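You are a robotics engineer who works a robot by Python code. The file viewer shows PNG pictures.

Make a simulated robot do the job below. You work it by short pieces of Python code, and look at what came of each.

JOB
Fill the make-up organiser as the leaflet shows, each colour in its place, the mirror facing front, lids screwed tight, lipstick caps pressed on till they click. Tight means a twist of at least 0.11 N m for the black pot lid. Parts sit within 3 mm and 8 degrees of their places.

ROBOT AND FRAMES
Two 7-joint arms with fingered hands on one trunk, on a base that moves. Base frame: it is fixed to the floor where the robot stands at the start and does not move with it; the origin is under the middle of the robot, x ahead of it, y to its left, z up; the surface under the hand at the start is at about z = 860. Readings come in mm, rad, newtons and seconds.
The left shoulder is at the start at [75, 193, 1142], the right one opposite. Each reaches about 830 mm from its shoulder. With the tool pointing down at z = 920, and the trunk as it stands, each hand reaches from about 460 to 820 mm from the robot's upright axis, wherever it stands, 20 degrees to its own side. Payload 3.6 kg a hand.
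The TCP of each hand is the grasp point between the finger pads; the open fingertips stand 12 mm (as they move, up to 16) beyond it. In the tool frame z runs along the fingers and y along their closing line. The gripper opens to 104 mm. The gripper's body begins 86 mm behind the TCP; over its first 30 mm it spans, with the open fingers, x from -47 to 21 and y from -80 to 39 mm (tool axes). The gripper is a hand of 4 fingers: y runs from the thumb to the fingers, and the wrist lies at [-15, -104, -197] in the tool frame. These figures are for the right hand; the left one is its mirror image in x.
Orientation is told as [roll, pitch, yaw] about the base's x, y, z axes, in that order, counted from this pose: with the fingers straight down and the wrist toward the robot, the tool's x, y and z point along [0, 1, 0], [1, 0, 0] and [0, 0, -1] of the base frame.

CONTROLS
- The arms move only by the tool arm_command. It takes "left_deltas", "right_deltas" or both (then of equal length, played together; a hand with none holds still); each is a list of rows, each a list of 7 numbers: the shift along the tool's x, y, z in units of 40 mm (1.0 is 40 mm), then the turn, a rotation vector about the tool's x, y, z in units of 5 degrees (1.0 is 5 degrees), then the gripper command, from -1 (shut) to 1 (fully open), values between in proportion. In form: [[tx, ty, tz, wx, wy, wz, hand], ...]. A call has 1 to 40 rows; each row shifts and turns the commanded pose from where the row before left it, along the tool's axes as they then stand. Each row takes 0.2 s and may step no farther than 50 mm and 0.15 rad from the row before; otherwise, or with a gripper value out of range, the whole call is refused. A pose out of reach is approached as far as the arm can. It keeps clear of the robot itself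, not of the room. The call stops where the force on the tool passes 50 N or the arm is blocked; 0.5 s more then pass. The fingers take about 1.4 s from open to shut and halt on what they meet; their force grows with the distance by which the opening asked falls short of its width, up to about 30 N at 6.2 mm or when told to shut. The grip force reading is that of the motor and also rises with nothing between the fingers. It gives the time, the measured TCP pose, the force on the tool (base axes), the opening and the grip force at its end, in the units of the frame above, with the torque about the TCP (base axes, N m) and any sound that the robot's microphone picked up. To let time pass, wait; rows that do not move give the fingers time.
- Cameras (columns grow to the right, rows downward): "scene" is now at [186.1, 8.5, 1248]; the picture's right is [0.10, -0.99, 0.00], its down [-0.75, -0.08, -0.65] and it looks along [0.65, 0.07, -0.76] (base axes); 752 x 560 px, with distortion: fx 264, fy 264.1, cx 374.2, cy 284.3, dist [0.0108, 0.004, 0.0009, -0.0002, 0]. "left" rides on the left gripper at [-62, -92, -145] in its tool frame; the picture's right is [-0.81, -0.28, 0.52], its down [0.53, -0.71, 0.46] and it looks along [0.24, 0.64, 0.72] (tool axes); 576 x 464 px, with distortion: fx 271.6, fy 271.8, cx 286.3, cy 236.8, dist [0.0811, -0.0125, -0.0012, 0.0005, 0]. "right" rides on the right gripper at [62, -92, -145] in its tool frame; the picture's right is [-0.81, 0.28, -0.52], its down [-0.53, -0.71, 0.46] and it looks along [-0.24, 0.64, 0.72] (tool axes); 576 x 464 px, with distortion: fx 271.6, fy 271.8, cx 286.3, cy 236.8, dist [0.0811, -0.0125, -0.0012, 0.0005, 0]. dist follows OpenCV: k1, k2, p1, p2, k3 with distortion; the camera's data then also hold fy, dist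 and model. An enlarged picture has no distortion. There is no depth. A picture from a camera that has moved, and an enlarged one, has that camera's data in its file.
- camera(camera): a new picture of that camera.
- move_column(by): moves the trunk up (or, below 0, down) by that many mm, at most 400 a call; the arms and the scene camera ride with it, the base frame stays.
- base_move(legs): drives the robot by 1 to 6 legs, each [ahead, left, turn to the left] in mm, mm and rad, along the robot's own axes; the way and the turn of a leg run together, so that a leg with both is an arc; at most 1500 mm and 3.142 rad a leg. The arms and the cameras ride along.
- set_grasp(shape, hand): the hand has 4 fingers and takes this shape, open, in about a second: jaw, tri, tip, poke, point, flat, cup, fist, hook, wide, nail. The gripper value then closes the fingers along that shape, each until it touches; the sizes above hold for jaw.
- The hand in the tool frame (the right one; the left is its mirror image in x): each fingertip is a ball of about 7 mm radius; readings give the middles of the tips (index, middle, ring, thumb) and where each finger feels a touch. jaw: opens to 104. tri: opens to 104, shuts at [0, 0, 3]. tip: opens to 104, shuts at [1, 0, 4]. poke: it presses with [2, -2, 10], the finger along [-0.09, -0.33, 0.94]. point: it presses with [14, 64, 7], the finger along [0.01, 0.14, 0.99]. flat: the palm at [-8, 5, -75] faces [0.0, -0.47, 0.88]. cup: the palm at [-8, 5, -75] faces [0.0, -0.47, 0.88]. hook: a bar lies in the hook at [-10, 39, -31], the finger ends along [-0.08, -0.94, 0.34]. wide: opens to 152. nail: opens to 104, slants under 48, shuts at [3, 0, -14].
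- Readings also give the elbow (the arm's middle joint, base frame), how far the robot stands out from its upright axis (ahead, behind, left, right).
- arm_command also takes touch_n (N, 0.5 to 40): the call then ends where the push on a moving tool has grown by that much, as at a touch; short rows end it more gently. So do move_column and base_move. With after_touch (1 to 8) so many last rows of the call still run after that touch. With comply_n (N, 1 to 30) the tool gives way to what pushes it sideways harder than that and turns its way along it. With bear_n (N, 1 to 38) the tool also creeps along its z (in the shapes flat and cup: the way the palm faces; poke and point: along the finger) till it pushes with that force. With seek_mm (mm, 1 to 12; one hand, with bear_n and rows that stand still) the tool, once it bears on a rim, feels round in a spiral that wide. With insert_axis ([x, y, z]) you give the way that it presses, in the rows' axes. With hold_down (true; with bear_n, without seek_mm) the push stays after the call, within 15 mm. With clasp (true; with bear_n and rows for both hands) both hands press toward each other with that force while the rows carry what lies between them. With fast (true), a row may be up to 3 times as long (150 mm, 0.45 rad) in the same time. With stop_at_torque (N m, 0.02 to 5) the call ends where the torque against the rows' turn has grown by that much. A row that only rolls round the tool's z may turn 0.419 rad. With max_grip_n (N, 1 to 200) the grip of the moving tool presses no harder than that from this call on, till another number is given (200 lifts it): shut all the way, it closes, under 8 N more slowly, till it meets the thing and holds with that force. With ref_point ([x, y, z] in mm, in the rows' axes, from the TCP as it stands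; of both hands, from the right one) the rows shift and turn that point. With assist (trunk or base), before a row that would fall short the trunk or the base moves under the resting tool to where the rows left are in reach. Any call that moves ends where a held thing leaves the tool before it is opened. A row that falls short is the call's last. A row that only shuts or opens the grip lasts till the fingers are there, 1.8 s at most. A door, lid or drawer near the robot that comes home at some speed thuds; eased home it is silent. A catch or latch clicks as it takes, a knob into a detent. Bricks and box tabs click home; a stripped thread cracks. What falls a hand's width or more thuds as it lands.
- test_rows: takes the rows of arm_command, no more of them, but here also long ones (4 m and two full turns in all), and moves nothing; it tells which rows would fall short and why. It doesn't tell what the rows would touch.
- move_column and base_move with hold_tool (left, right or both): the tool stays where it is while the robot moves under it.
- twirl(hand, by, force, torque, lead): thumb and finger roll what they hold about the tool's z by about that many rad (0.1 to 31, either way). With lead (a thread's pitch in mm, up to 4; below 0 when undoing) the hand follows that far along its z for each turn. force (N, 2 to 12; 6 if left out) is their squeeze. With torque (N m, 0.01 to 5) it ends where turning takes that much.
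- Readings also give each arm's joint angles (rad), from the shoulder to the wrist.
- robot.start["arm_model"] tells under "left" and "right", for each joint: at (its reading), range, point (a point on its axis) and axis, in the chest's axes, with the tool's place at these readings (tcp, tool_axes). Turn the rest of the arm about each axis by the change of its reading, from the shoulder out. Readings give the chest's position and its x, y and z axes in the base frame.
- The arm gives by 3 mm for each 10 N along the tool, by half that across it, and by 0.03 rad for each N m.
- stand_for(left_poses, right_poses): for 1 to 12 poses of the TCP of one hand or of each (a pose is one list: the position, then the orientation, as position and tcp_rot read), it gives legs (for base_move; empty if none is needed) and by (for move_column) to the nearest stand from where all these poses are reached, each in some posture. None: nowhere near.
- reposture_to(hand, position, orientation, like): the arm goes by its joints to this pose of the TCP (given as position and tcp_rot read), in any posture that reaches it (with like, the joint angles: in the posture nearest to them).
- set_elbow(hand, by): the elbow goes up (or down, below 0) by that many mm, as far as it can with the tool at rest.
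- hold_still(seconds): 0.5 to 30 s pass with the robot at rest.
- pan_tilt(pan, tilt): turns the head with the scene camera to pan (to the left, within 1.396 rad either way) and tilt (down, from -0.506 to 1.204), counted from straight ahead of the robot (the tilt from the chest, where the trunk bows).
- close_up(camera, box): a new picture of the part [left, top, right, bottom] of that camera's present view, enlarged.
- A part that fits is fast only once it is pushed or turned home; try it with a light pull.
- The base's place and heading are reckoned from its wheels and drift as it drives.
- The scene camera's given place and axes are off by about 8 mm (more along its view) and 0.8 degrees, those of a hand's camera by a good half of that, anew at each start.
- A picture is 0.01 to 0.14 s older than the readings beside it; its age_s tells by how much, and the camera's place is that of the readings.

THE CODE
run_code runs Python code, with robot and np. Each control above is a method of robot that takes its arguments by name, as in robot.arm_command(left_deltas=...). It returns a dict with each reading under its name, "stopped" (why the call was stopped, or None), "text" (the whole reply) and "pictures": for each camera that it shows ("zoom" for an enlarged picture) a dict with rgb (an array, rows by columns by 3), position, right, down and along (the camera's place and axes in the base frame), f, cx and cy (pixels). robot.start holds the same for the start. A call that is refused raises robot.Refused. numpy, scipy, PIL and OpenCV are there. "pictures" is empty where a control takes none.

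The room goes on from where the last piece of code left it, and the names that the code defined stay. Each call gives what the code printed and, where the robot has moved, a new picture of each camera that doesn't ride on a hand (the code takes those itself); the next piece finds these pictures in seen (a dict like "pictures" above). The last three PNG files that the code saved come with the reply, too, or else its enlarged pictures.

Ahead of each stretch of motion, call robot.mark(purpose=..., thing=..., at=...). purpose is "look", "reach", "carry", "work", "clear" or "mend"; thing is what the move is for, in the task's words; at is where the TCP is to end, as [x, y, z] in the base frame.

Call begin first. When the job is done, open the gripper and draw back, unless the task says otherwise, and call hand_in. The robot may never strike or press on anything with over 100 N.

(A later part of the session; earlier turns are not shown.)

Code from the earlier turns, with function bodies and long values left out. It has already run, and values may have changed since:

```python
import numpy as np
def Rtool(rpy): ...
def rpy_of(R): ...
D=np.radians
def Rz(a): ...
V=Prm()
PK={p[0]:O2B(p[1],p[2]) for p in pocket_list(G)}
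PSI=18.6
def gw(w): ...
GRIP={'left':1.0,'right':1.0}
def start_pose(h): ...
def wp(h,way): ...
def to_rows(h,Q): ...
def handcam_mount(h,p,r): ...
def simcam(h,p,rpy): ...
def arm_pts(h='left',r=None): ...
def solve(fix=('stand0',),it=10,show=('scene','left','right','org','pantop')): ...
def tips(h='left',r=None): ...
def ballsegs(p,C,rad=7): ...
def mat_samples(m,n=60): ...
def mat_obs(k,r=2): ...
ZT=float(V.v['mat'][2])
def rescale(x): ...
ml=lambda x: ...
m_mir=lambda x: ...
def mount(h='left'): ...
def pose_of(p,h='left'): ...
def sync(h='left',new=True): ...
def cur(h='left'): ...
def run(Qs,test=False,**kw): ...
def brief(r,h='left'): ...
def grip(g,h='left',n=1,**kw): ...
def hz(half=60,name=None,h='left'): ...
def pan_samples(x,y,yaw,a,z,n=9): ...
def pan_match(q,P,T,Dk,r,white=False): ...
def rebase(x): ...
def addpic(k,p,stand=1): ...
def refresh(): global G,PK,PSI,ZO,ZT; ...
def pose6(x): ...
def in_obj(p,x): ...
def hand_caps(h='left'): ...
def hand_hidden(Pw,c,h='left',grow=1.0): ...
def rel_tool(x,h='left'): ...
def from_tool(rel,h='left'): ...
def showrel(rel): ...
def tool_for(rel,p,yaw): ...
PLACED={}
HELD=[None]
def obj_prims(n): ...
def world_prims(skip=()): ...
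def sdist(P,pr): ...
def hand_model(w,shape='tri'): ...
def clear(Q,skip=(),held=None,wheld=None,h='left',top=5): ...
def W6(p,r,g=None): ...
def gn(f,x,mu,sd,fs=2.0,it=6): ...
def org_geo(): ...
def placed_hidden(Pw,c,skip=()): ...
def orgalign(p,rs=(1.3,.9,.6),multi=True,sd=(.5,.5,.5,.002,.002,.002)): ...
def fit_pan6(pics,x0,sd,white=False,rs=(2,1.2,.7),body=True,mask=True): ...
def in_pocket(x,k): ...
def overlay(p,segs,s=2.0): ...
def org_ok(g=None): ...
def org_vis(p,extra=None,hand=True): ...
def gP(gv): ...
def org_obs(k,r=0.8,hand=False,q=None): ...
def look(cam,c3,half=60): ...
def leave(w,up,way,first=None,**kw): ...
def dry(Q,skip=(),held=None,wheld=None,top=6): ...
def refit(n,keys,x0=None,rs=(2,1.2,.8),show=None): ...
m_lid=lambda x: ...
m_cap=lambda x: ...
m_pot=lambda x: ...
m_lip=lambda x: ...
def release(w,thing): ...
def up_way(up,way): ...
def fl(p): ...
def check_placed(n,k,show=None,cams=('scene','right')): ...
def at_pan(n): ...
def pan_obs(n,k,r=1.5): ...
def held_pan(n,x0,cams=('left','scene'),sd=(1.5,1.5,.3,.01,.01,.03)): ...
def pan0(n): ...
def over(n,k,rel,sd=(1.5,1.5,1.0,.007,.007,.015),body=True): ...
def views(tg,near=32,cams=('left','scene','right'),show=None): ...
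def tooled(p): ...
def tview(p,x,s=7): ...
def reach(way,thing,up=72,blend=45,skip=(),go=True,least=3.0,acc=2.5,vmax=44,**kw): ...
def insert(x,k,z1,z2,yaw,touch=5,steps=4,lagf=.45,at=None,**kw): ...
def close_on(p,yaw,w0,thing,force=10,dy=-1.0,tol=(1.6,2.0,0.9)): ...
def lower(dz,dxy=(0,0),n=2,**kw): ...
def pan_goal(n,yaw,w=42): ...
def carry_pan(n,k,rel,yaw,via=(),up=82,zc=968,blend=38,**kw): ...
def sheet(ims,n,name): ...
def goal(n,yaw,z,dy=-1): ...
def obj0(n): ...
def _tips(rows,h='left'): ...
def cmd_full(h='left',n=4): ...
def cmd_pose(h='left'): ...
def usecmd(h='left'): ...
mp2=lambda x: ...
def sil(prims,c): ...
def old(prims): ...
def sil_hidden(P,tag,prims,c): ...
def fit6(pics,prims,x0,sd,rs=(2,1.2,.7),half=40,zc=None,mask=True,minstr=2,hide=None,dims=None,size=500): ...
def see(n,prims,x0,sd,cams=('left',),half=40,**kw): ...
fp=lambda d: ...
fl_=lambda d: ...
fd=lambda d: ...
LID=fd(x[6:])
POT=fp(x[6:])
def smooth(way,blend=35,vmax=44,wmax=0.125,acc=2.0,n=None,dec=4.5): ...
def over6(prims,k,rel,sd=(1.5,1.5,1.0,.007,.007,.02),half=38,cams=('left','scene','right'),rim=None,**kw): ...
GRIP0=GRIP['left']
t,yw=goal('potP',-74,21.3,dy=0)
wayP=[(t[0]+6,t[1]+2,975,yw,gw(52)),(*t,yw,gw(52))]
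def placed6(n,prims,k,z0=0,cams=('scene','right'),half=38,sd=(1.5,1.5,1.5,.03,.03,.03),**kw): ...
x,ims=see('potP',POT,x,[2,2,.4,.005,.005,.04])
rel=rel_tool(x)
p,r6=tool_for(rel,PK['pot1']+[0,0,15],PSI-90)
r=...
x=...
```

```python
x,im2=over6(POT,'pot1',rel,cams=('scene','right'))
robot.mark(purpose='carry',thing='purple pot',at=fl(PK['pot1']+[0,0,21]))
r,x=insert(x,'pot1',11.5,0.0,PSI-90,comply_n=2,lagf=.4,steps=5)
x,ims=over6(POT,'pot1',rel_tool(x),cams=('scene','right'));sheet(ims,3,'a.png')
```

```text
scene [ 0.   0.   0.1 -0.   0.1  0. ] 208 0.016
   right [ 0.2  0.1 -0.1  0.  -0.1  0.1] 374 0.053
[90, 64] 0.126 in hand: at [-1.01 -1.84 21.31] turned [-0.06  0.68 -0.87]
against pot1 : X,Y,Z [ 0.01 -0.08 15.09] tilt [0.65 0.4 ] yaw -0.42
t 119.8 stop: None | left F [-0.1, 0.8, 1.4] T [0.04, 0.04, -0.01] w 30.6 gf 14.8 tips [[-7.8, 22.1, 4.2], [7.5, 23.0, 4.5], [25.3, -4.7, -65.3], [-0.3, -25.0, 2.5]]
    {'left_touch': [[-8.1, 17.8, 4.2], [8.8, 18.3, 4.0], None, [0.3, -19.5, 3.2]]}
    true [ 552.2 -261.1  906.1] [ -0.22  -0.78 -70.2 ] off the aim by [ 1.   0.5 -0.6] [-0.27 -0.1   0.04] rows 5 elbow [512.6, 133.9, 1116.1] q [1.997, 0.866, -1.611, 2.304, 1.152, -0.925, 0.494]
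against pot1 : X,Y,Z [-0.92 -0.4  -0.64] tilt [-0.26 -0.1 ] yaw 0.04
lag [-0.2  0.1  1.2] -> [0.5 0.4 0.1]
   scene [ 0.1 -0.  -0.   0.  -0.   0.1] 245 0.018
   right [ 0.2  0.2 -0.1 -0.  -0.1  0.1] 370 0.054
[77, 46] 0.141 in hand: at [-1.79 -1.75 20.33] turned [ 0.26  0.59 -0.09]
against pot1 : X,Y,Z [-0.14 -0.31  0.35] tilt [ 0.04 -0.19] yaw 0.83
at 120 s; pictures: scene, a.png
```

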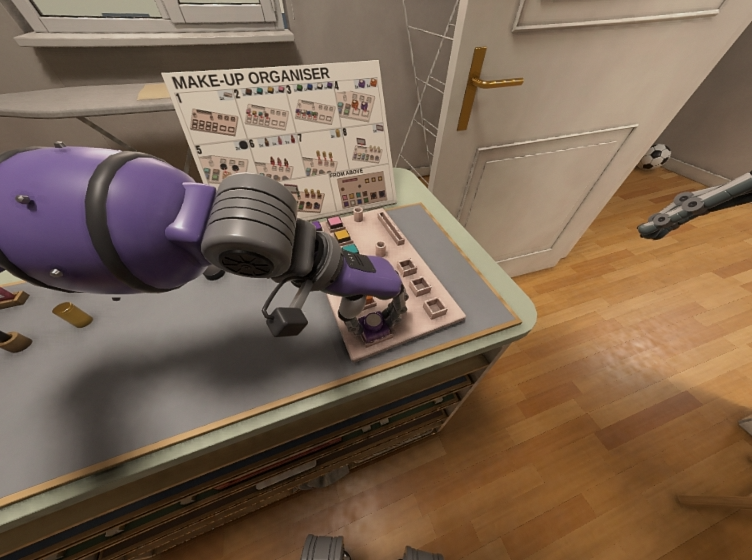

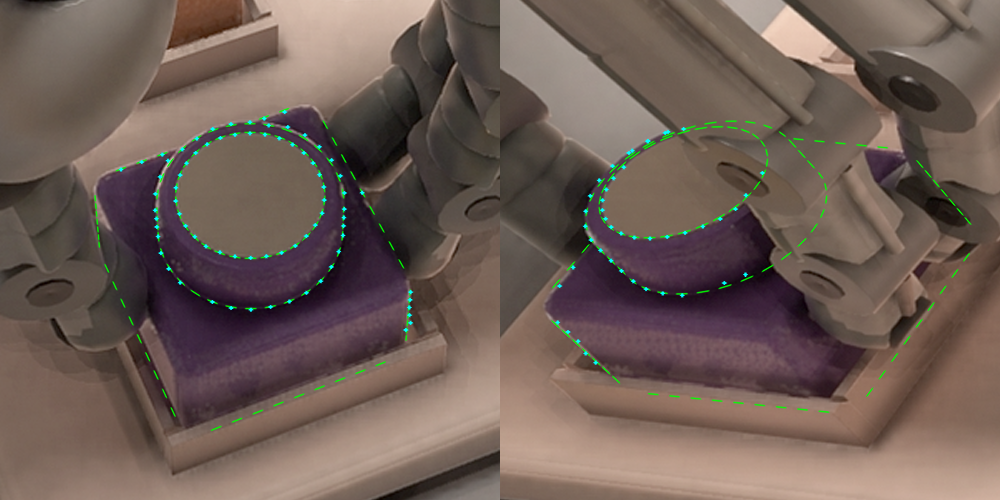

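```python
PLACED['potP']=[*PK['pot1'][:2],D(PSI),ZO]
usecmd();s=start_pose('left')
def sweep(k,y0,y1,z=37,pre=()):
    P=[np.r_[s[:2],970,0,0,s[5],0]]+[np.r_[p[:3],0,0,D(p[3]),0] for p in pre]+[np.r_[PK[k][:2],970,0,0,D(y0),0],np.r_[PK[k][:2],ZO+z,0,0,D(y0),0]]
    n0=len(P);ys=np.arange(y0-10,y1-1,-10.);P+=[np.r_[PK[k][:2],ZO+z,0,0,D(y),0] for y in ys]
    t=run({'left':np.array(P)},test=True)
    if t=='ok': return 'ok'
    i=int(t[0][1].split('row ')[1].split(',')[0].split(' ')[0]);return (ys[i-n0-1] if i>n0 else 'start',t[0][1][t[0][1].find('('):][:70])
for k in('pot0','pot1'):
    for y0 in(60,45,30,15,0,-15):
        print(k,y0,sweep(k,y0,-200,pre=[(700,30,970,-15)]))
sync(new=False);
```

```text
pot0 60 ok
pot0 45 ok
pot0 30 ok
pot0 15 ok
pot0 0 ok
pot0 -15 ok
pot1 60 ok
pot1 45 ok
pot1 30 ok
pot1 15 ok
pot1 0 ok
pot1 -15 ok
at 120 s; pictures: scene
```

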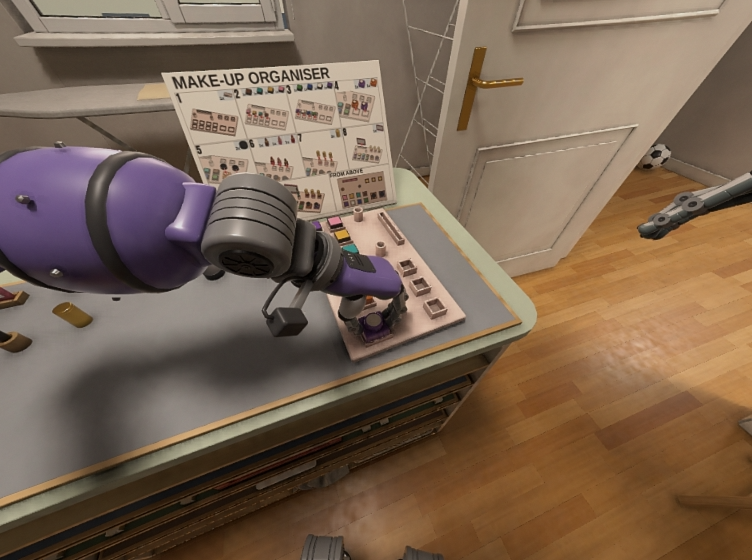

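```python
release(46,'purple pot')
t,yw=goal('lidA',-10,14.5,dy=0)
r=reach([(t[0],t[1],972,yw,gw(50)),(*t,yw,gw(50))],'black pot lid',skip=['lidA','potP','pot1'],up=68,acc=2)
if r:
    _,ims=placed6('potP',POT,'pot1');x,im2=see('lidA',LID,obj0('lidA'),[3,3,.3,.001,.001,1e-4],rs=(3,2,1.2,.7),half=32);sheet(ims+im2,3,'a.png');PLACED['potP'][:2]=_[:2]
```

```text
t 121.3 stop: None | left F [-0.2, 0.3, 0.9] T [0.0, -0.03, 0.0] w 46.4 gf 0.1 tips [[-8.9, 29.9, 3.9], [9.2, 30.1, 4.4], [24.8, -7.2, -56.0], [0.5, -30.7, 2.7]]
    {'left_mean force': [-0.07, 0.08, 0.26], 'right_mean force': [-0.08, -0.16, -0.09]}
    true [ 552.2 -261.2  905.9] [ -0.23  -0.77 -70.19] off the aim by [-0.  -0.1 -0.1] [-0.01  0.01  0.01] rows 1 elbow [512.6, 133.9, 1116.1] q [1.995, 0.866, -1.611, 2.304, 1.152, -0.925, 0.494]
15 rows ok [('mat', (4.0, 15, 'hand')), ('plate', (12.4, 1, 'hand')), ('potO', (19.5, 1, 'hand')), ('lipR', (24.8, 9, 'hand')), ('pot0', (28.0, 1, 'hand')), ('lip2', (46.8, 1, 'hand')), ('lip1', (51.2, 1, 'hand')), ('green', (64.9, 5, 'hand'))]
t 124.6 stop: None | left F [0.6, 0.2, -0.1] T [-0.01, 0.03, 0.0] w 48.7 gf 0.1 tips [[-8.6, 31.0, 4.0], [7.5, 32.8, 4.4], [24.8, -7.2, -56.0], [-0.2, -31.7, 3.4]]
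    true [708.   35.7 881.5] [-0.07 -0.02 -9.8 ] off the aim by [ 1.3 -0.3 -2.5] [-0.07 -0.02  0.2 ] rows 15 elbow [380.1, 242.3, 1129.3] q [1.911, 1.417, -1.588, 1.997, 1.021, -0.892, 0.78]
   scene [ 0.1  0.1  0.1 -0.   0.   0.1] 378 0.019
   right [ 0.1  0.1 -0.   0.  -0.3  0.1] 397 0.055
[87, 76] 0.077 in hand: at [-318.75 -105.16   -3.57] turned [-0.06  0.14 28.7 ]
against pot1 : X,Y,Z [-0.27 -0.2   0.04] tilt [-0.14  0.15] yaw 0.01
lidA at [707.2  36.  869.4] [ 0.   0.  -9.8] [26] 0.081 in hand: at [ 0.14 -0.84 12.07] turned [0.07 0.02 0.  ]
at 125 s; pictures: scene, a.png
```

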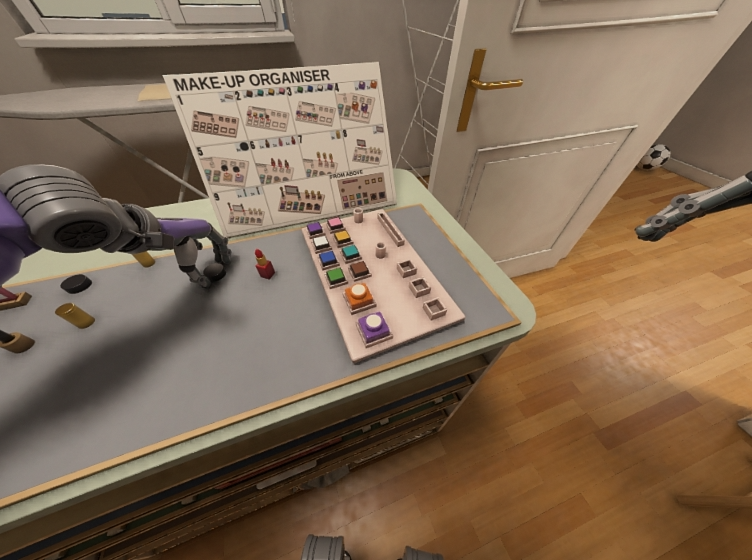

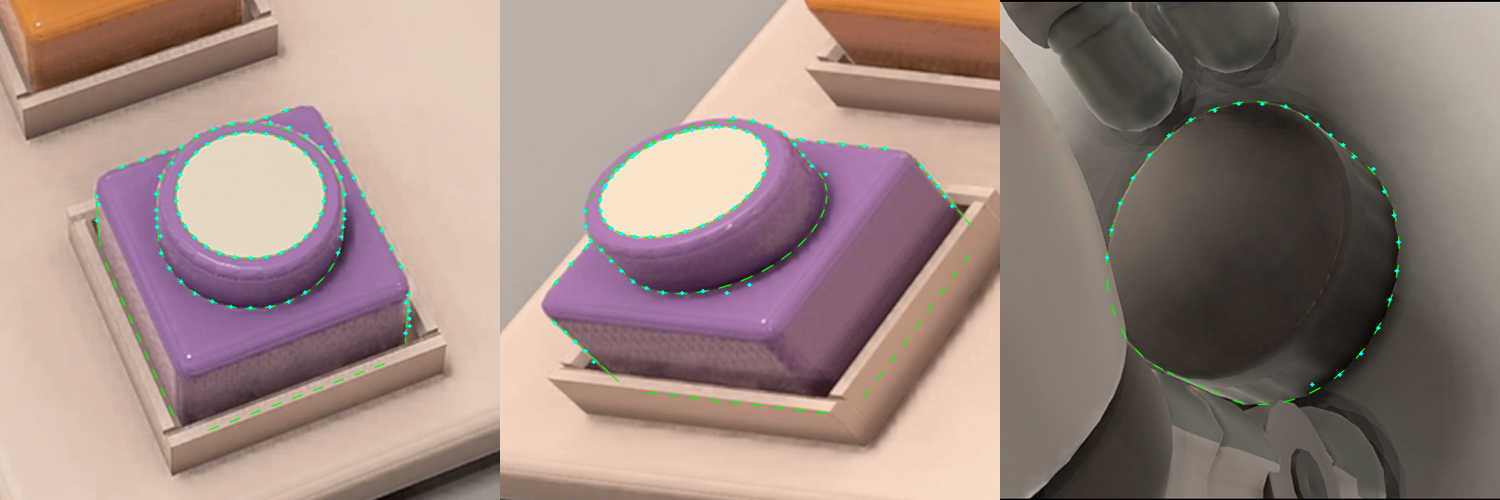

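```python
r=close_on([*x[:2],ZT+13.2],np.degrees(x[5]),43,'black pot lid',force=10,dy=-.3)
x,ims=see('lidA',LID,x,[2,2,.4,.006,.006,1e-4],cams=('left','scene'),half=32);rel=rel_tool(x)
NECK={'pot0':PK['pot0']+Rz(V.v['org'][3])@[-.12,-.32,0],'pot1':PK['pot1']+Rz(V.v['org'][3])@[-.27,-.2,0]}
p,r6=tool_for(rel,NECK['pot0']+[0,0,38],25)
r=reach([W6([p[0]+8,p[1]+10,972],r6),W6(p,r6)],'black pot lid',up=88,blend=[32,30],skip=['lidA'],held=(18,13.5),wheld=36,acc=2)
if r:
    x,im2=over6(LID,'pot0',rel,sd=(1.5,1.5,1.0,.01,.01,1e-4),half=34);sheet(im2+ims,3,'a.png')
```

```text
t 126.1 stop: None | left F [-0.3, 0.3, 0.1] T [0.02, 0.01, 0.01] w 31.3 gf 8.9 tips [[-8.9, 21.8, 3.9], [9.3, 22.1, 3.9], [24.8, -7.2, -56.0], [0.3, -24.6, 3.9]]
    {'left_touch': [[-6.9, 17.0, 3.7], [6.6, 15.7, 4.0], None, [-0.7, -18.0, 2.8]]}
    true [706.3  35.1 885.1] [-0.01 -0.05 -9.86] off the aim by [-1.2 -0.9  2.5] [-0.01 -0.05 -0.06] rows 2 elbow [383.6, 244.1, 1131.1] q [1.915, 1.422, -1.583, 2.0, 1.026, -0.897, 0.775]
lidA at [705.6  35.1 870.4] [ 0.  -0.1 -9.8] [19, 20] 0.169 in hand: at [-0.1  -0.77 14.65] turned [ 0.04 -0.02  0.06]
13 rows ok [('mat', (4.9, 1, 'hand')), ('potO', (9.7, 13, 'hand')), ('lipR', (22.0, 5, 'hand')), ('potP', (25.8, 13, 'hand')), ('pot0', (30.3, 13, 'hand')), ('brown', (33.2, 13, 'hand')), ('green', (34.1, 13, 'hand')), ('pot1', (37.4, 13, 'hand'))]
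t 129.0 stop: None | left F [0.7, 0.3, -0.1] T [-0.04, 0.04, -0.02] w 30.2 gf 10.0 tips [[-9.6, 20.8, 4.1], [9.9, 21.1, 3.6], [25.4, -5.7, -66.5], [-0.5, -23.0, 2.7]]
    {'left_touch': [[-6.7, 17.1, 4.5], [7.1, 16.5, 4.2], None, [-1.1, -18.2, 3.5]]}
    true [ 612.9 -239.1  937. ] [-0.19  0.21 24.82] off the aim by [ 0.8 -0.2 -1. ] [-0.15  0.19 -0.12] rows 13 elbow [558.9, 12.2, 1193.2] q [2.283, 0.435, -1.801, 2.136, 1.154, -1.778, 2.283]
   left [ 0.4  0.5  0.4 -0.1 -1.6  0.2] (166, 164) 0.027
   scene [ 0.1  0.   0.  -0.   0.1  0.1] 157 0.019
   right [ 0.1  0.1 -0.1  0.  -0.2  0.1] 341 0.058
[19, 15, 19] 0.098 in hand: at [-0.42 -0.03 15.83] turned [-0.55  0.09  0.06]
against pot0 : X,Y,Z [-1.52  0.4  35.78] tilt [-0.74  0.3 ] yaw 5.99
at 129 s; pictures: scene, a.png
```

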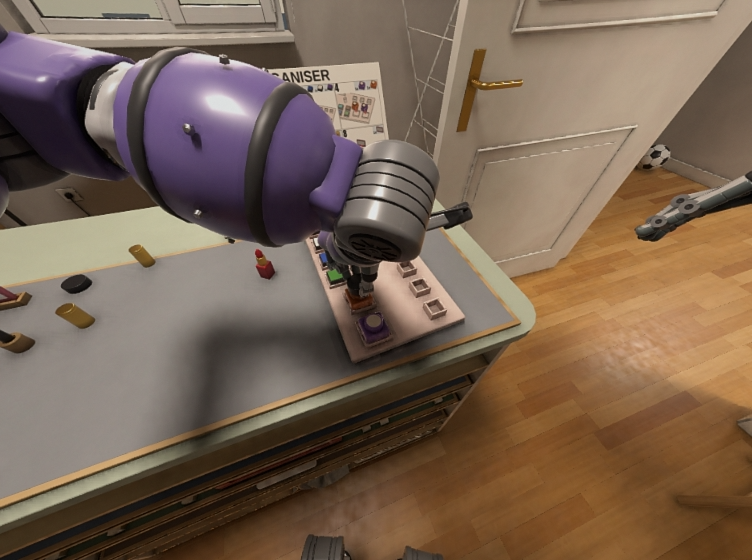

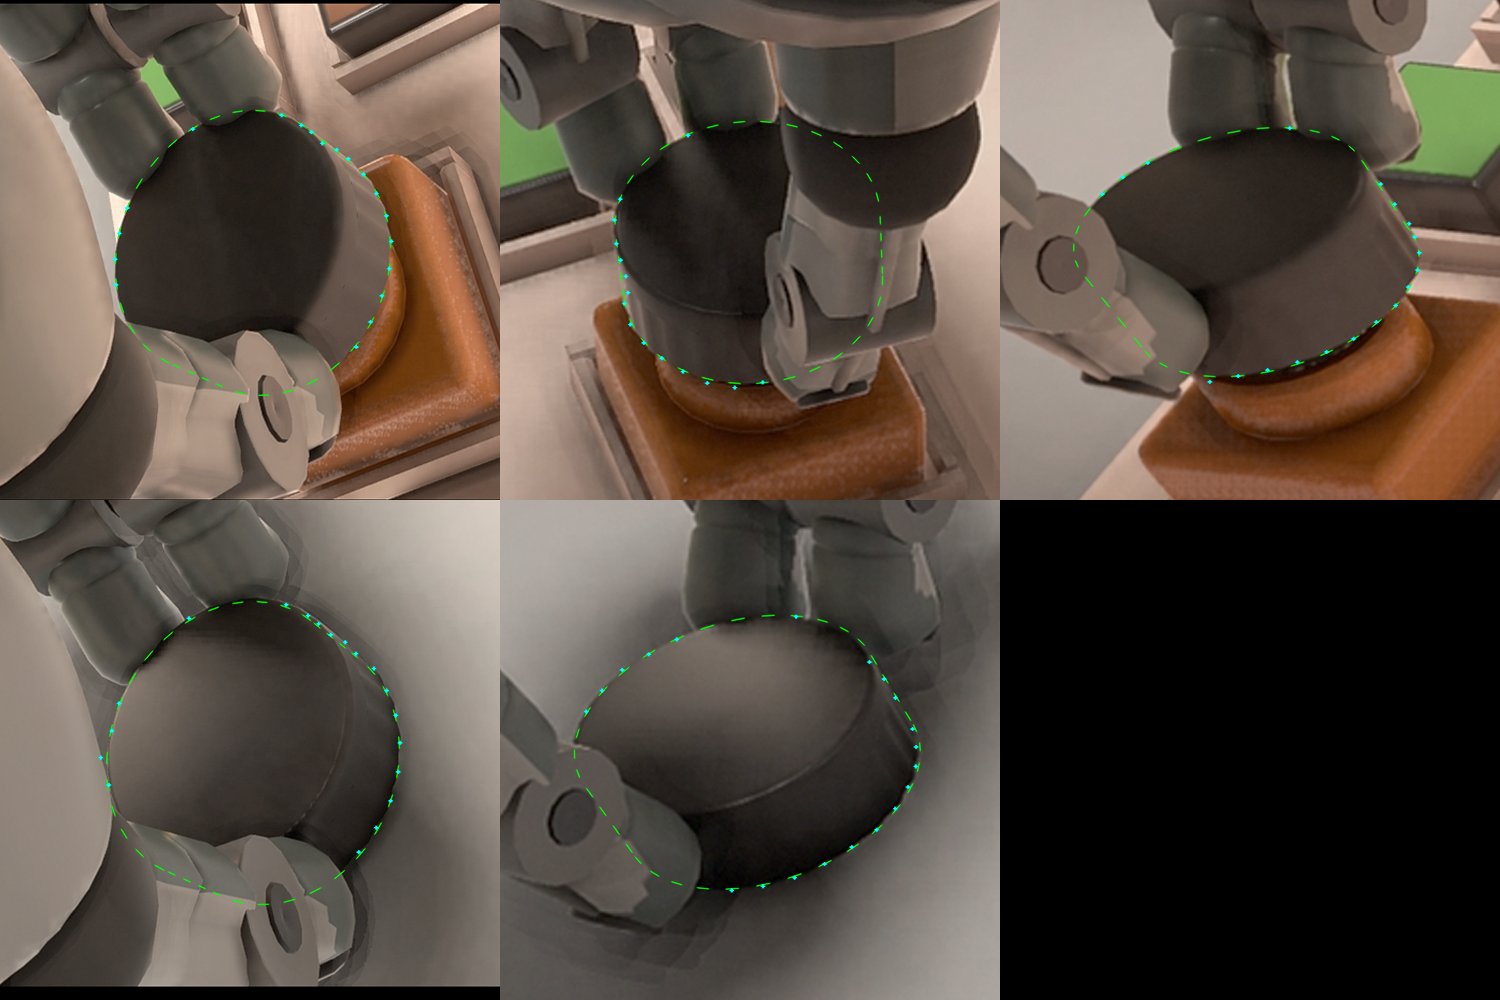

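```python
robot.mark(purpose='carry',thing='black pot lid',at=fl(NECK['pot0']+[0,0,40]))
r,x=insert(x,'pot0',33.5,22.5,25,comply_n=2,lagf=.4,steps=6,touch=4,at=NECK['pot0'])
x,im2=over6(LID,'pot0',rel_tool(x),sd=(1.5,1.5,1.5,.02,.02,1e-4),half=34);sheet(im2,3,'a.png')
```

```text
t 130.9 stop: stopped in row 6 (left hand): the force on the tool changed by as much as was asked; the commanded pose now lies on the row's line, as far along as the tool got | left F [-0.1, 0.2, 1.1] T [0.01, -0.01, -0.02] w 30.2 gf 10.2 tips [[-8.7, 20.8, 3.1], [9.9, 21.1, 3.6], [25.4, -5.7, -66.5], [0.1, -22.8, 1.8]]
    {'left_touch': [[-7.1, 17.5, 2.9], [7.4, 16.3, 4.3], None, [0.5, -18.2, 3.0]], 'stopped in row 6 (left hand)': "the force on the tool changed by as much as was asked; the commanded pose now lies on the row's line, as far along as the tool got"}
    true [ 611.  -238.4  926.6] [ 0.61 -0.26 24.89] off the aim by [-0.6  0.6  2.9] [ 0.06 -0.17 -0.05] rows 6 elbow [564.9, 5.6, 1187.3] q [2.262, 0.421, -1.817, 2.131, 1.133, -1.785, 2.292]
against pot0 : X,Y,Z [-0.07 -1.11 25.4 ] tilt [ 0.06 -0.17] yaw 6.06
lag [ 0.9 -0.3 -0.8] -> [-0.9  0.5  0.1]
   left [ 0.5 -0.5 -0.1  1.1 -0.  -0.1] (163, 160) 0.024
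   scene [ 0.1  0.   0.1 -0.   0.1 -0. ] 120 0.018
   right [ 0.1  0.1 -0.1 -0.  -0.2  0.1] 340 0.049
[18, 14, 19] 0.069 in hand: at [-1.22  0.3  14.64] turned [-0.31 -0.24  0.06]
against pot0 : X,Y,Z [-0.48 -0.33 26.58] tilt [ 0.3 -0.5] yaw 6.06
at 131 s; pictures: scene, a.png
```

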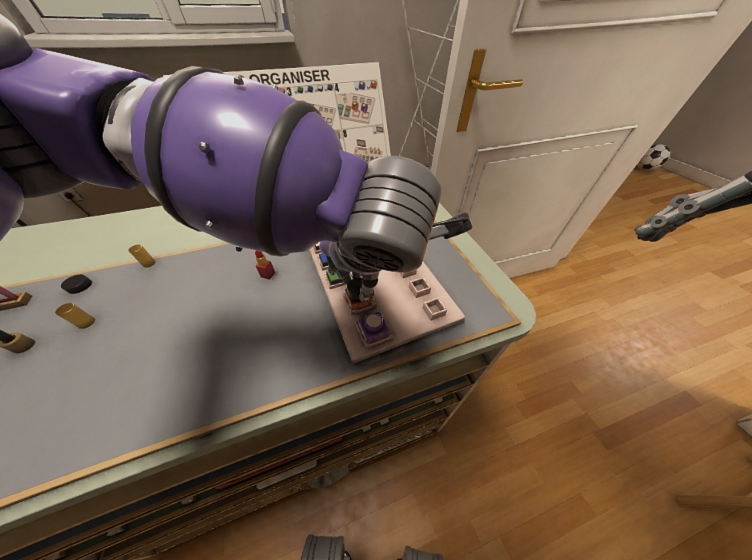

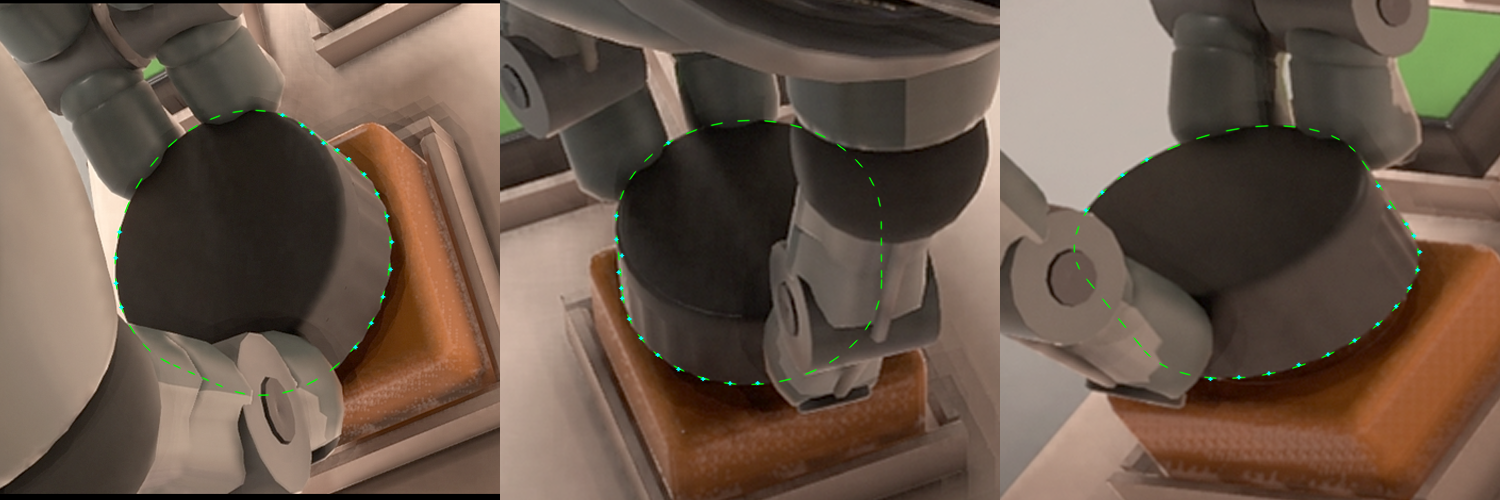

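```python
import inspect
import dis
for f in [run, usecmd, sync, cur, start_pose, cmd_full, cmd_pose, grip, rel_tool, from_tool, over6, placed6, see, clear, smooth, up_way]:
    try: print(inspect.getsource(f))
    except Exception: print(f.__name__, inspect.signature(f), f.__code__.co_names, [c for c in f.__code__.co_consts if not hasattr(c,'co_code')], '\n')
print(start_pose('left'), cur(), cmd_pose())
```

```text
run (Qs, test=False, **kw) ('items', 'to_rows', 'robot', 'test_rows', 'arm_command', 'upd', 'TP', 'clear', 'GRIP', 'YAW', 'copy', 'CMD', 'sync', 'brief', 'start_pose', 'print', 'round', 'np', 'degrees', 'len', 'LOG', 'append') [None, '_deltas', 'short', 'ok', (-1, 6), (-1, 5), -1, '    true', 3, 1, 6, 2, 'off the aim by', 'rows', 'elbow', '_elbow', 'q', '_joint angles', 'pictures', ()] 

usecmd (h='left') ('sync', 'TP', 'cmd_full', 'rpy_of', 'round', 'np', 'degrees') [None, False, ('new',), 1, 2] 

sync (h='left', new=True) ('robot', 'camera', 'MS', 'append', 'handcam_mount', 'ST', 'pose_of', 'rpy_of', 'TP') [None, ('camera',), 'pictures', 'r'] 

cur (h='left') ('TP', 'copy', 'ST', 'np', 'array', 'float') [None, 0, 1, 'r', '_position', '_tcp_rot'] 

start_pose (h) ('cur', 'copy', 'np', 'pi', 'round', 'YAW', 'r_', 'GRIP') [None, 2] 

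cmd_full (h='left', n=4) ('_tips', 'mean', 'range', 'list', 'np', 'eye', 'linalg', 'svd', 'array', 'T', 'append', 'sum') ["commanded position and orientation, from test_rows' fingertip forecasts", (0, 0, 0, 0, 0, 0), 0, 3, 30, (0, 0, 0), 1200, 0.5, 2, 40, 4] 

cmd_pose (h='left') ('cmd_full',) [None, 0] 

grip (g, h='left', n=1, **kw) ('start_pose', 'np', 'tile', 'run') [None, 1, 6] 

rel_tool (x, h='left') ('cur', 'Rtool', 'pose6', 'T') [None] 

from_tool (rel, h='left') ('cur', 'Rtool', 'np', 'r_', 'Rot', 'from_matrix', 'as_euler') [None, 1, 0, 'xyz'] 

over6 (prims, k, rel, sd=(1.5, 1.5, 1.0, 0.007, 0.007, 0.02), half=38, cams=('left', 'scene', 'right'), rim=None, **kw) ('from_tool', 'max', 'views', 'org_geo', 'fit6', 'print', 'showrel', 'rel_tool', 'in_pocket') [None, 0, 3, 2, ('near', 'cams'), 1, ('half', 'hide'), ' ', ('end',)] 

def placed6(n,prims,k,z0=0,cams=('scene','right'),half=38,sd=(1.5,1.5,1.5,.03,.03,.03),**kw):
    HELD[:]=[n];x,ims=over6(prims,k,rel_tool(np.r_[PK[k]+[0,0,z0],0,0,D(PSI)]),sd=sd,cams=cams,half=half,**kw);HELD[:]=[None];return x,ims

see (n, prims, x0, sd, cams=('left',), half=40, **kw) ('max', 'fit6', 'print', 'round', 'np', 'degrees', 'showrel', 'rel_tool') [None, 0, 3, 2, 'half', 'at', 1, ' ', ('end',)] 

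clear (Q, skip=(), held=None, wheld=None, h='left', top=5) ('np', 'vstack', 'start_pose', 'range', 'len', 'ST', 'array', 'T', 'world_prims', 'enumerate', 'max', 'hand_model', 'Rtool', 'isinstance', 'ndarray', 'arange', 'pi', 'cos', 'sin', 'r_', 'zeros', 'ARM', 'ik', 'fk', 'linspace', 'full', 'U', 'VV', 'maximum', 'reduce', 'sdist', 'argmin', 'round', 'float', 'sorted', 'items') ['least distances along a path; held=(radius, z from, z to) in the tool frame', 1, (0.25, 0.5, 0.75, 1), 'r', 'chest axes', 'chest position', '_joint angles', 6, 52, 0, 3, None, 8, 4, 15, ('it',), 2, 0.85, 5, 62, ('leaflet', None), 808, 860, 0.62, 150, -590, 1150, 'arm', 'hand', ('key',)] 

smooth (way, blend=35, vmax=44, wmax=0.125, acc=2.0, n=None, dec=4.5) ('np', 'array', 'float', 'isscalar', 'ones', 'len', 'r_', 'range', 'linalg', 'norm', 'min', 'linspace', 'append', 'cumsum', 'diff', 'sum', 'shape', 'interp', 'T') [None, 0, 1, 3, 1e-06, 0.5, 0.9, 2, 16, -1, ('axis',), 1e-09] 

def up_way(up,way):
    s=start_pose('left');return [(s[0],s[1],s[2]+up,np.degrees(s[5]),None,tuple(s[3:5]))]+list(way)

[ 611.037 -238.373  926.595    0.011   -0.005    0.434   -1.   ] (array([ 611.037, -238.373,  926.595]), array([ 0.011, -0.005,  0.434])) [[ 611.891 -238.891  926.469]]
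at 131 s; pictures: scene
```

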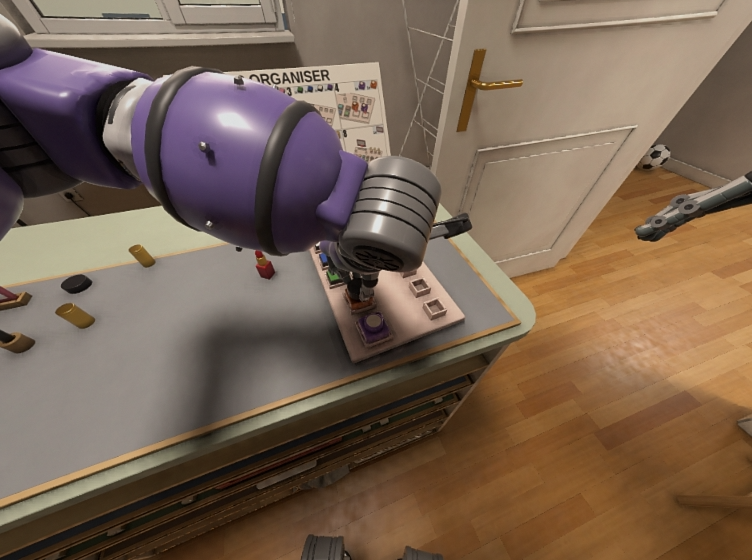

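```python
def twist_rows(c,deg,step=8.3,g=-1,ramp=True):
    s=start_pose('left');tot=abs(deg)
    n=int(np.ceil(tot/step+(1.0 if ramp else 0)))
    w=np.ones(n)
    if ramp and n>3: w[0]=.5;w[-1]=.5
    a=np.cumsum(w)/w.sum()*D(deg);Q=[]
    for t in a:
        p=np.r_[c[:2],s[2]]+Rz(t)@np.r_[s[:2]-c[:2],0];Q.append(np.r_[p,s[3],s[4],s[5]+t,g])
    return np.array(Q)
relA=rel_tool(x);xA0=x.copy()
Q=twist_rows(x,-175);print(len(Q),run({'left':Q},test=True),clear(Q,skip=['lidA','potO'],top=5))
robot.mark(purpose='work',thing='black lid on the orange pot',at=fl(Q[-1,:3]))
r=run({'left':Q},bear_n=3,comply_n=2,stop_at_torque=0.12)
print(r['text'])
```

```text
23 ok [('pot0', (21.8, 1, 'hand')), ('plate', (30.7, 23, 'hand')), ('potP', (31.5, 21, 'hand')), ('green', (35.7, 7, 'hand')), ('brown', (36.1, 11, 'hand'))]
t 136.0 stop: None | left F [-1.5, 1.2, 1.9] T [0.01, 0.02, -0.01] w 30.4 gf 10.0 tips [[-9.4, 22.1, 3.1], [9.9, 21.1, 3.6], [25.4, -5.7, -66.5], [0.7, -23.5, 3.0]]
    {'left_touch': [[-7.4, 16.6, 4.0], [7.4, 15.9, 3.8], None, [0.9, -18.1, 2.7]]}
    true [ 611.9 -240.   925.8] [   0.68   -0.37 -150.28] off the aim by [-0.8 -0.1 -0.8] [ 0.07 -0.11 -0.17] rows 23 elbow [554.9, 41.9, 1129.0] q [2.047, 0.55, -1.58, 1.485, 2.189, -1.501, -1.555]
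t: 136.0
left_position: [612.4, -241.4, 924.6]
left_tcp_rot: [0.012, -0.009, -2.624]
left_wrist_force: [-1.5, 1.2, 1.9]
left_torque: [0.01, 0.02, -0.01]
left_grip_width: 30.4
left_grasp_force: 10.0
left_shape: tri
left_fingertips: [[-9.4, 22.1, 3.1], [9.9, 21.1, 3.6], [25.4, -5.7, -66.5], [0.7, -23.5, 3.0]]
left_touch: [[-7.4, 16.6, 4.0], [7.4, 15.9, 3.8], -, [0.9, -18.1, 2.7]]
left_joint angles: [2.047, 0.55, -1.58, 1.485, 2.189, -1.501, -1.555]
left_elbow: [554.9, 41.9, 1129.0]
right_position: [527.4, -620.7, 1043.2]
right_tcp_rot: [0.522, 0.09, 0.177]
right_wrist_force: [0.5, 0.7, 0.9]
right_torque: [0.0, 0.02, 0.0]
right_grip_width: 103.5
right_grasp_force: 0.1
right_shape: jaw
right_fingertips: [[5.7, 57.9, 3.2], [-11.3, 58.6, 4.1], [-28.0, 58.6, 0.1], [0.2, -59.4, 2.2]]
right_joint angles: [1.037, 1.395, -0.155, 1.765, -1.178, 1.398, -3.0]
right_elbow: [189.3, -734.9, 1108.9]
left joints allow a turn about the tool's z of: [1.745, -4.014]
trunk travel left (down, up): [-379.0, 158.0]
robot x, y, heading: [147.8, -217.7, -0.168]
stands out: [611.0, 265.0, 397.0, 584.0]
chest position: [204.4, -230.9, 1155.3]
chest axes: [[0.8547, -0.1481, -0.4975], [0.1708, 0.9853, 0.0], [0.4902, -0.085, 0.8674]]
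head pan, tilt: [0.101, 0.857]
at 136 s; pictures: scene
```

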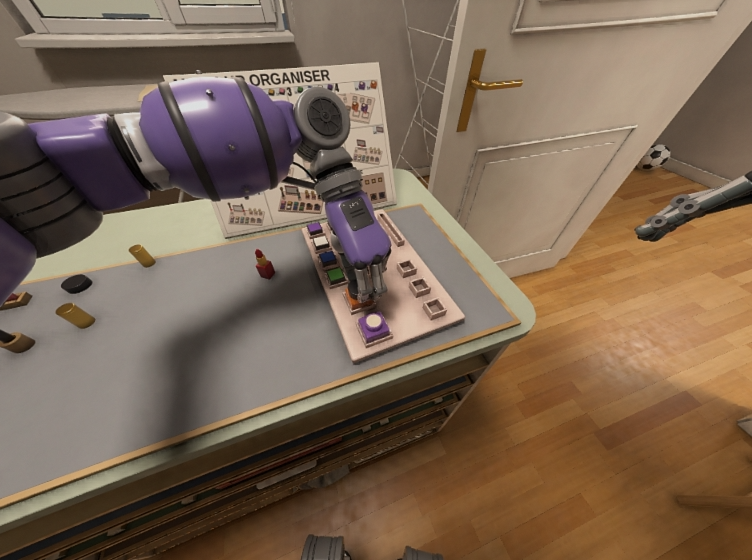

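```python
print(HELD);HELD[:]=['lidA']
x,ims=over6(LID,'pot0',relA,sd=(1.5,1.5,2,.02,.02,.02))
sheet(ims,3,'a.png')
```

```text
[None]
   left [ 0.1  0.6  0.3 -1.1  0.7  0.5] (42, 37) 0.028
   scene [ 0.1  0.  -0.1 -0.  -0.1  0.1] 235 0.018
   right [ 0.1  0.2 -0.   0.1 -0.2  0.2] 308 0.046
[18, 11, 10] 0.124 in hand: at [-0.27  0.07 15.57] turned [-0.09 -0.95  0.05]
against pot0 : X,Y,Z [-0.09  0.4  24.9 ] tilt [ 0.59 -1.32] yaw 10.87
at 136 s; pictures: a.png
```

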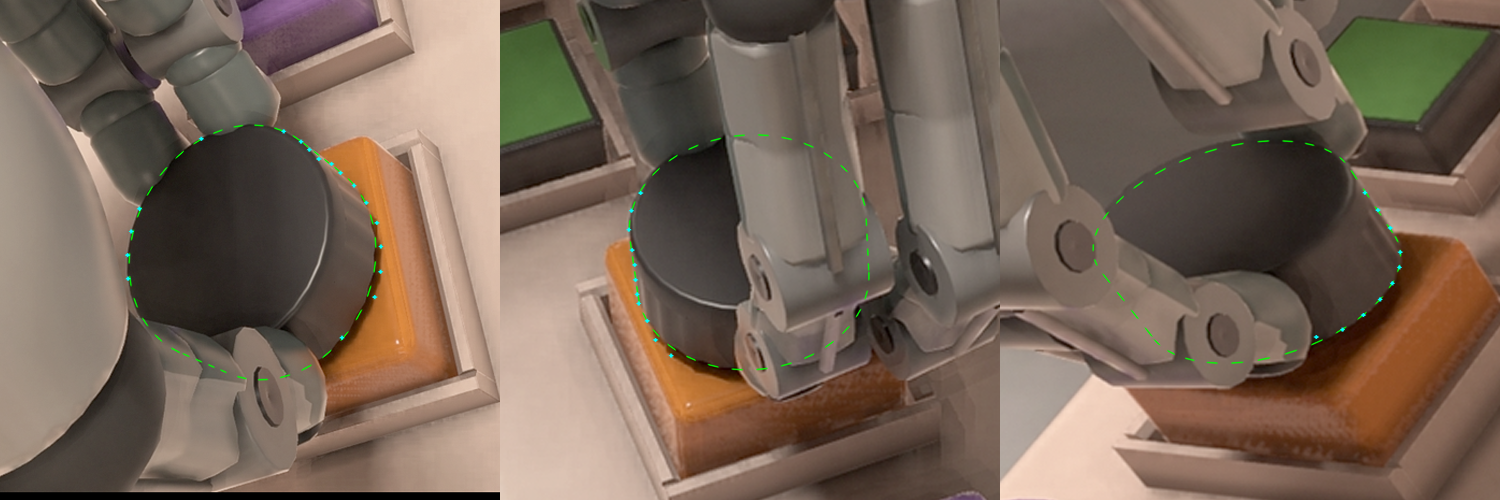

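```python
relA=rel_tool(x)
for d in (-40,-50,-60,-70,-80,-90):
    Q=twist_rows(x,d);print(d,len(Q),str(run({'left':Q},test=True))[:200],clear(Q,skip=['lidA','potO'],top=2))
Q=twist_rows(x,215);print(len(Q),str(run({'left':Q},test=True))[:300],clear(Q,skip=['lidA','potO'],top=2))
```

```text
-40 6 ok [('pot0', (21.0, 1, 'hand')), ('potP', (28.4, 6, 'hand'))]
-50 8 ok [('pot0', (21.0, 1, 'hand')), ('potP', (26.7, 8, 'hand'))]
-60 9 ok [('pot0', (21.0, 1, 'hand')), ('potP', (26.0, 9, 'hand'))]
-70 10 ok [('pot0', (21.0, 1, 'hand')), ('potP', (26.0, 9, 'hand'))]
-80 11 ok [('pot0', (21.0, 1, 'hand')), ('potP', (26.0, 9, 'hand'))]
-90 12 ok [('pot0', (21.0, 1, 'hand')), ('potP', (26.0, 8, 'hand'))]
27 ok [('pot0', (21.0, 1, 'hand')), ('plate', (29.9, 1, 'hand'))]
at 136 s; pictures: scene
```

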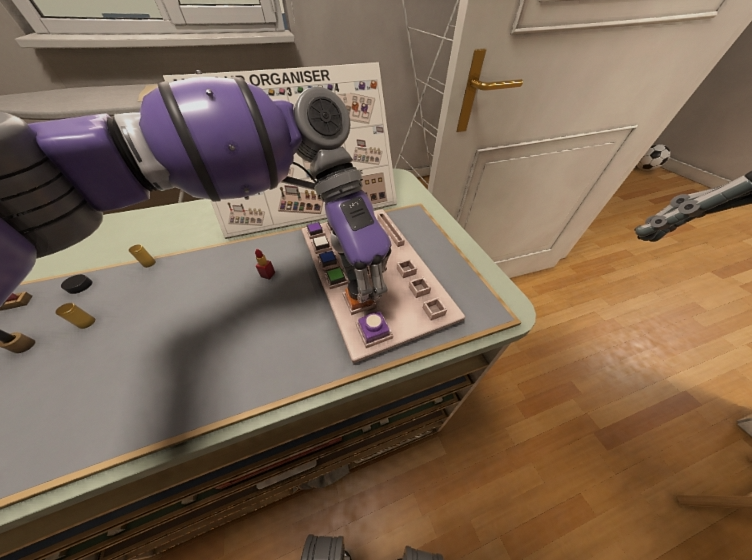

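```python
Q=twist_rows(x,-85,step=7.5)
robot.mark(purpose='work',thing='black lid on the orange pot',at=fl(Q[-1,:3]))
r=run({'left':Q},bear_n=3,comply_n=2,stop_at_torque=0.12)
x,ims=over6(LID,'pot0',relA,sd=(1.5,1.5,2,.02,.02,.02))
sheet(ims,3,'a.png')
```

```text
t 138.9 stop: None | left F [-1.5, 0.9, 3.2] T [0.02, -0.01, 0.03] w 30.0 gf 10.4 tips [[-9.4, 22.1, 3.1], [9.9, 21.1, 3.6], [25.4, -5.7, -66.5], [-0.2, -23.6, 3.0]]
    {'left_touch': [[-7.5, 16.9, 4.1], [6.7, 15.4, 4.1], None, [0.1, -17.2, 3.6]]}
    true [ 611.2 -240.9  924.7] [   0.89   -0.39 -234.93] off the aim by [-0.5 -0.7 -1.2] [ 0.21 -0.02  0.34] rows 13 elbow [568.3, -62.8, 1158.6] q [2.149, 0.202, -1.733, 1.375, 1.922, -2.032, -2.724]
   left [-0.3 -0.1 -0.8 -0.3  0.4 -1. ] (35, 31) 0.063
   scene [ 0.1  0.1 -0.  -0.  -0.1  0.1] 152 0.026
   right [ 0.1  0.1  0.   0.1 -0.3  0.2] 319 0.054
[19, 10, 22] 0.192 in hand: at [-0.48  0.38 14.06] turned [-0.61 -0.99  0.03]
against pot0 : X,Y,Z [ 0.51  0.57 25.25] tilt [ 0.28 -1.38] yaw 16.2
at 139 s; pictures: scene, a.png
```

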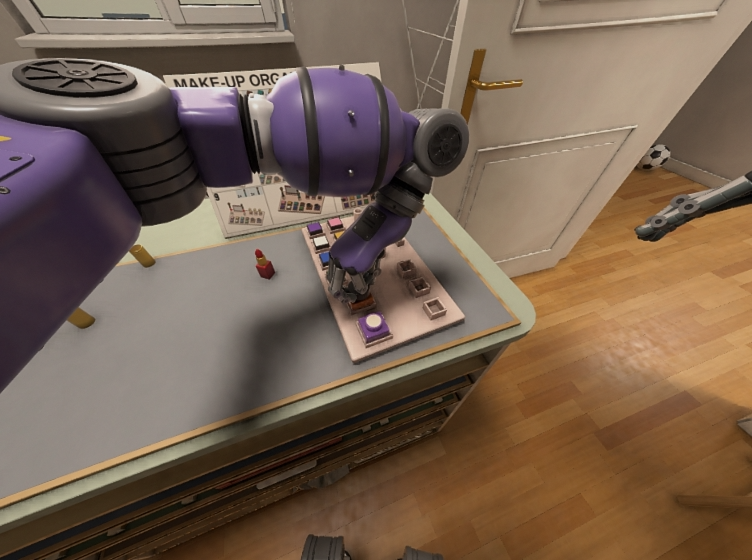

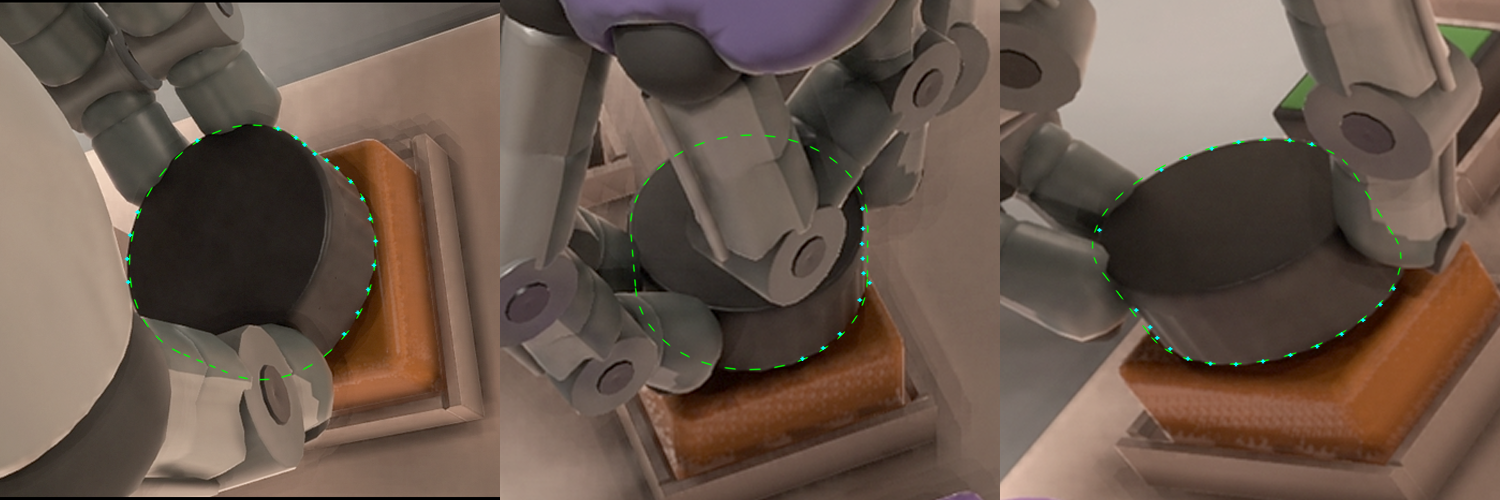

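```python
def back_rows(c,z,yaw_to,w=54,step=0.33,dy=0.3):
    usecmd();s=start_pose('left');g=gw(w);R0=Rtool(s[3:6]);Q=[np.r_[s[:6],g]]
    tot=D(yaw_to)-s[5]-0.16
    n=int(np.ceil((tot-0.14)/step));ws=np.r_[0.14,np.ones(n)*(tot-0.14)/n]
    for a in np.cumsum(ws):
        R=R0@Rz(-a);e=np.array(rpy_of(R));e[2]+=2*np.pi*np.round((s[5]+a-e[2])/2/np.pi);Q.append(np.r_[s[:3],e,g])
    t=np.r_[np.r_[c[:2],z]-Rtool([0,0,D(yaw_to)])@[0,dy,0],0,0,D(yaw_to),g]
    Q.append(Q[-1]+(t-Q[-1])*0.72);Q.append(t)
    return np.array(Q)
cA=np.r_[NECK['pot0'][:2]+[0.2,-0.3]]
Q=back_rows(cA,925.0,45);print(Q.round(2));print(to_rows('left',Q) if False else '')
print(run({'left':Q},test=True),clear(Q,skip=['lidA','potO'],top=3))
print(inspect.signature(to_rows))
```

```text
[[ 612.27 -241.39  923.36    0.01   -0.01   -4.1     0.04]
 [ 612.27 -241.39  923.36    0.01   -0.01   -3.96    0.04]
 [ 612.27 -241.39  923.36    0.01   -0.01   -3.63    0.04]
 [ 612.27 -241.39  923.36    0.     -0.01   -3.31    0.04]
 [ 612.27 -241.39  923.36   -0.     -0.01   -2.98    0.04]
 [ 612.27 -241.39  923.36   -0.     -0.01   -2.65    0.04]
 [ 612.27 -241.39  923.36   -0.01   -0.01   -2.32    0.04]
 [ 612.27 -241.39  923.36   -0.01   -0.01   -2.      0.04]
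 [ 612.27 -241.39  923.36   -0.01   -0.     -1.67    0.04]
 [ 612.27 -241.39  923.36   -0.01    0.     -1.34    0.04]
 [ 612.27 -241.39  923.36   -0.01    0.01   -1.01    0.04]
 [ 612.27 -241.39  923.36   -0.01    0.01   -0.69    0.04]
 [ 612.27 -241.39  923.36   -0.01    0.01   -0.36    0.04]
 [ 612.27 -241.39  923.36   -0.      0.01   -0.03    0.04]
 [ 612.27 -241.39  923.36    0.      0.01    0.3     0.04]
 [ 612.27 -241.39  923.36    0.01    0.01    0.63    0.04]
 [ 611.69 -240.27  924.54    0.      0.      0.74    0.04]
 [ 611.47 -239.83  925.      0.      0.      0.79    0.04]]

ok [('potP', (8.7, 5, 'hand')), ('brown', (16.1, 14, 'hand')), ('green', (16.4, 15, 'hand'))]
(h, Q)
at 139 s; pictures: scene
```

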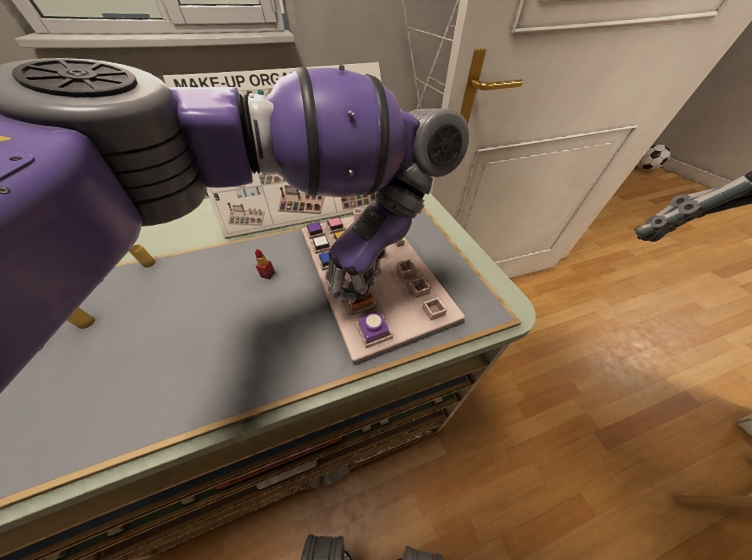

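```python
def back_rows(c,z,yaw_to,w=54,step=0.33,dy=0.3,lift=3):
    usecmd();s=start_pose('left');g=gw(w);Q=[np.r_[s[:6],g]]
    s1=np.r_[c[:2],z+lift,0,0,s[5]+0.135,g];Q.append(s1)
    tot=D(yaw_to)-s1[5]-0.16;n=int(np.ceil(tot/step))
    for i in range(n):
        q=s1.copy();q[5]+=tot*(i+1)/n;Q.append(q)
    t=np.r_[np.r_[c[:2],z]-Rtool([0,0,D(yaw_to)])@[0,dy,0],0,0,D(yaw_to),g]
    Q.append(Q[-1]+(t-Q[-1])*0.72);Q.append(t)
    return np.array(Q)
Q=back_rows(cA,925.3,10)
t=run({'left':Q},test=True);print(t,clear(Q,skip=['lidA','potO'],top=3))
if t=='ok':
    robot.mark(purpose='reach',thing='black lid on the orange pot (new grip for the next turn)',at=fl(Q[-1,:3]))
    r=run({'left':Q})
    x,ims=placed6('lidA',LID,'pot0',z0=24.8,cams=('left','scene','right'))
    sheet(ims,3,'a.png')
```

```text
ok [('potP', (11.1, 17, 'hand')), ('green', (18.4, 17, 'hand')), ('pot0', (18.5, 1, 'hand'))]
t 143.9 stop: None | left F [0.1, -0.4, 0.5] T [-0.03, 0.01, 0.01] w 52.9 gf 0.1 tips [[-9.8, 33.9, 4.2], [8.7, 34.7, 3.9], [24.8, -6.6, -56.4], [-0.3, -35.2, 3.9]]
    true [ 611.8 -238.5  925.5] [-0.13  0.15  9.94] off the aim by [0.4 1.2 0.2] [-0.13  0.15 -0.06] rows 17 elbow [554.9, 32.8, 1199.8] q [2.311, 0.504, -1.885, 2.211, 1.033, -1.599, 2.094]
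   left [ 1.1 -0.6  0.3  0.7  0.4 -1.2] (176, 174) 0.028
   scene [ 0.1  0.   0.  -0.1  0.2  0.1] 163 0.018
   right [ 0.2  0.2 -0.1  0.  -0.2  0.1] 325 0.047
[38, 13, 38] 0.077 in hand: at [-1.26 -0.06 15.63] turned [ 0.61 -0.67  8.97]
against pot0 : X,Y,Z [-0.39  0.29 24.5 ] tilt [ 0.51 -0.5 ] yaw 0.02
at 144 s; pictures: scene, a.png
```

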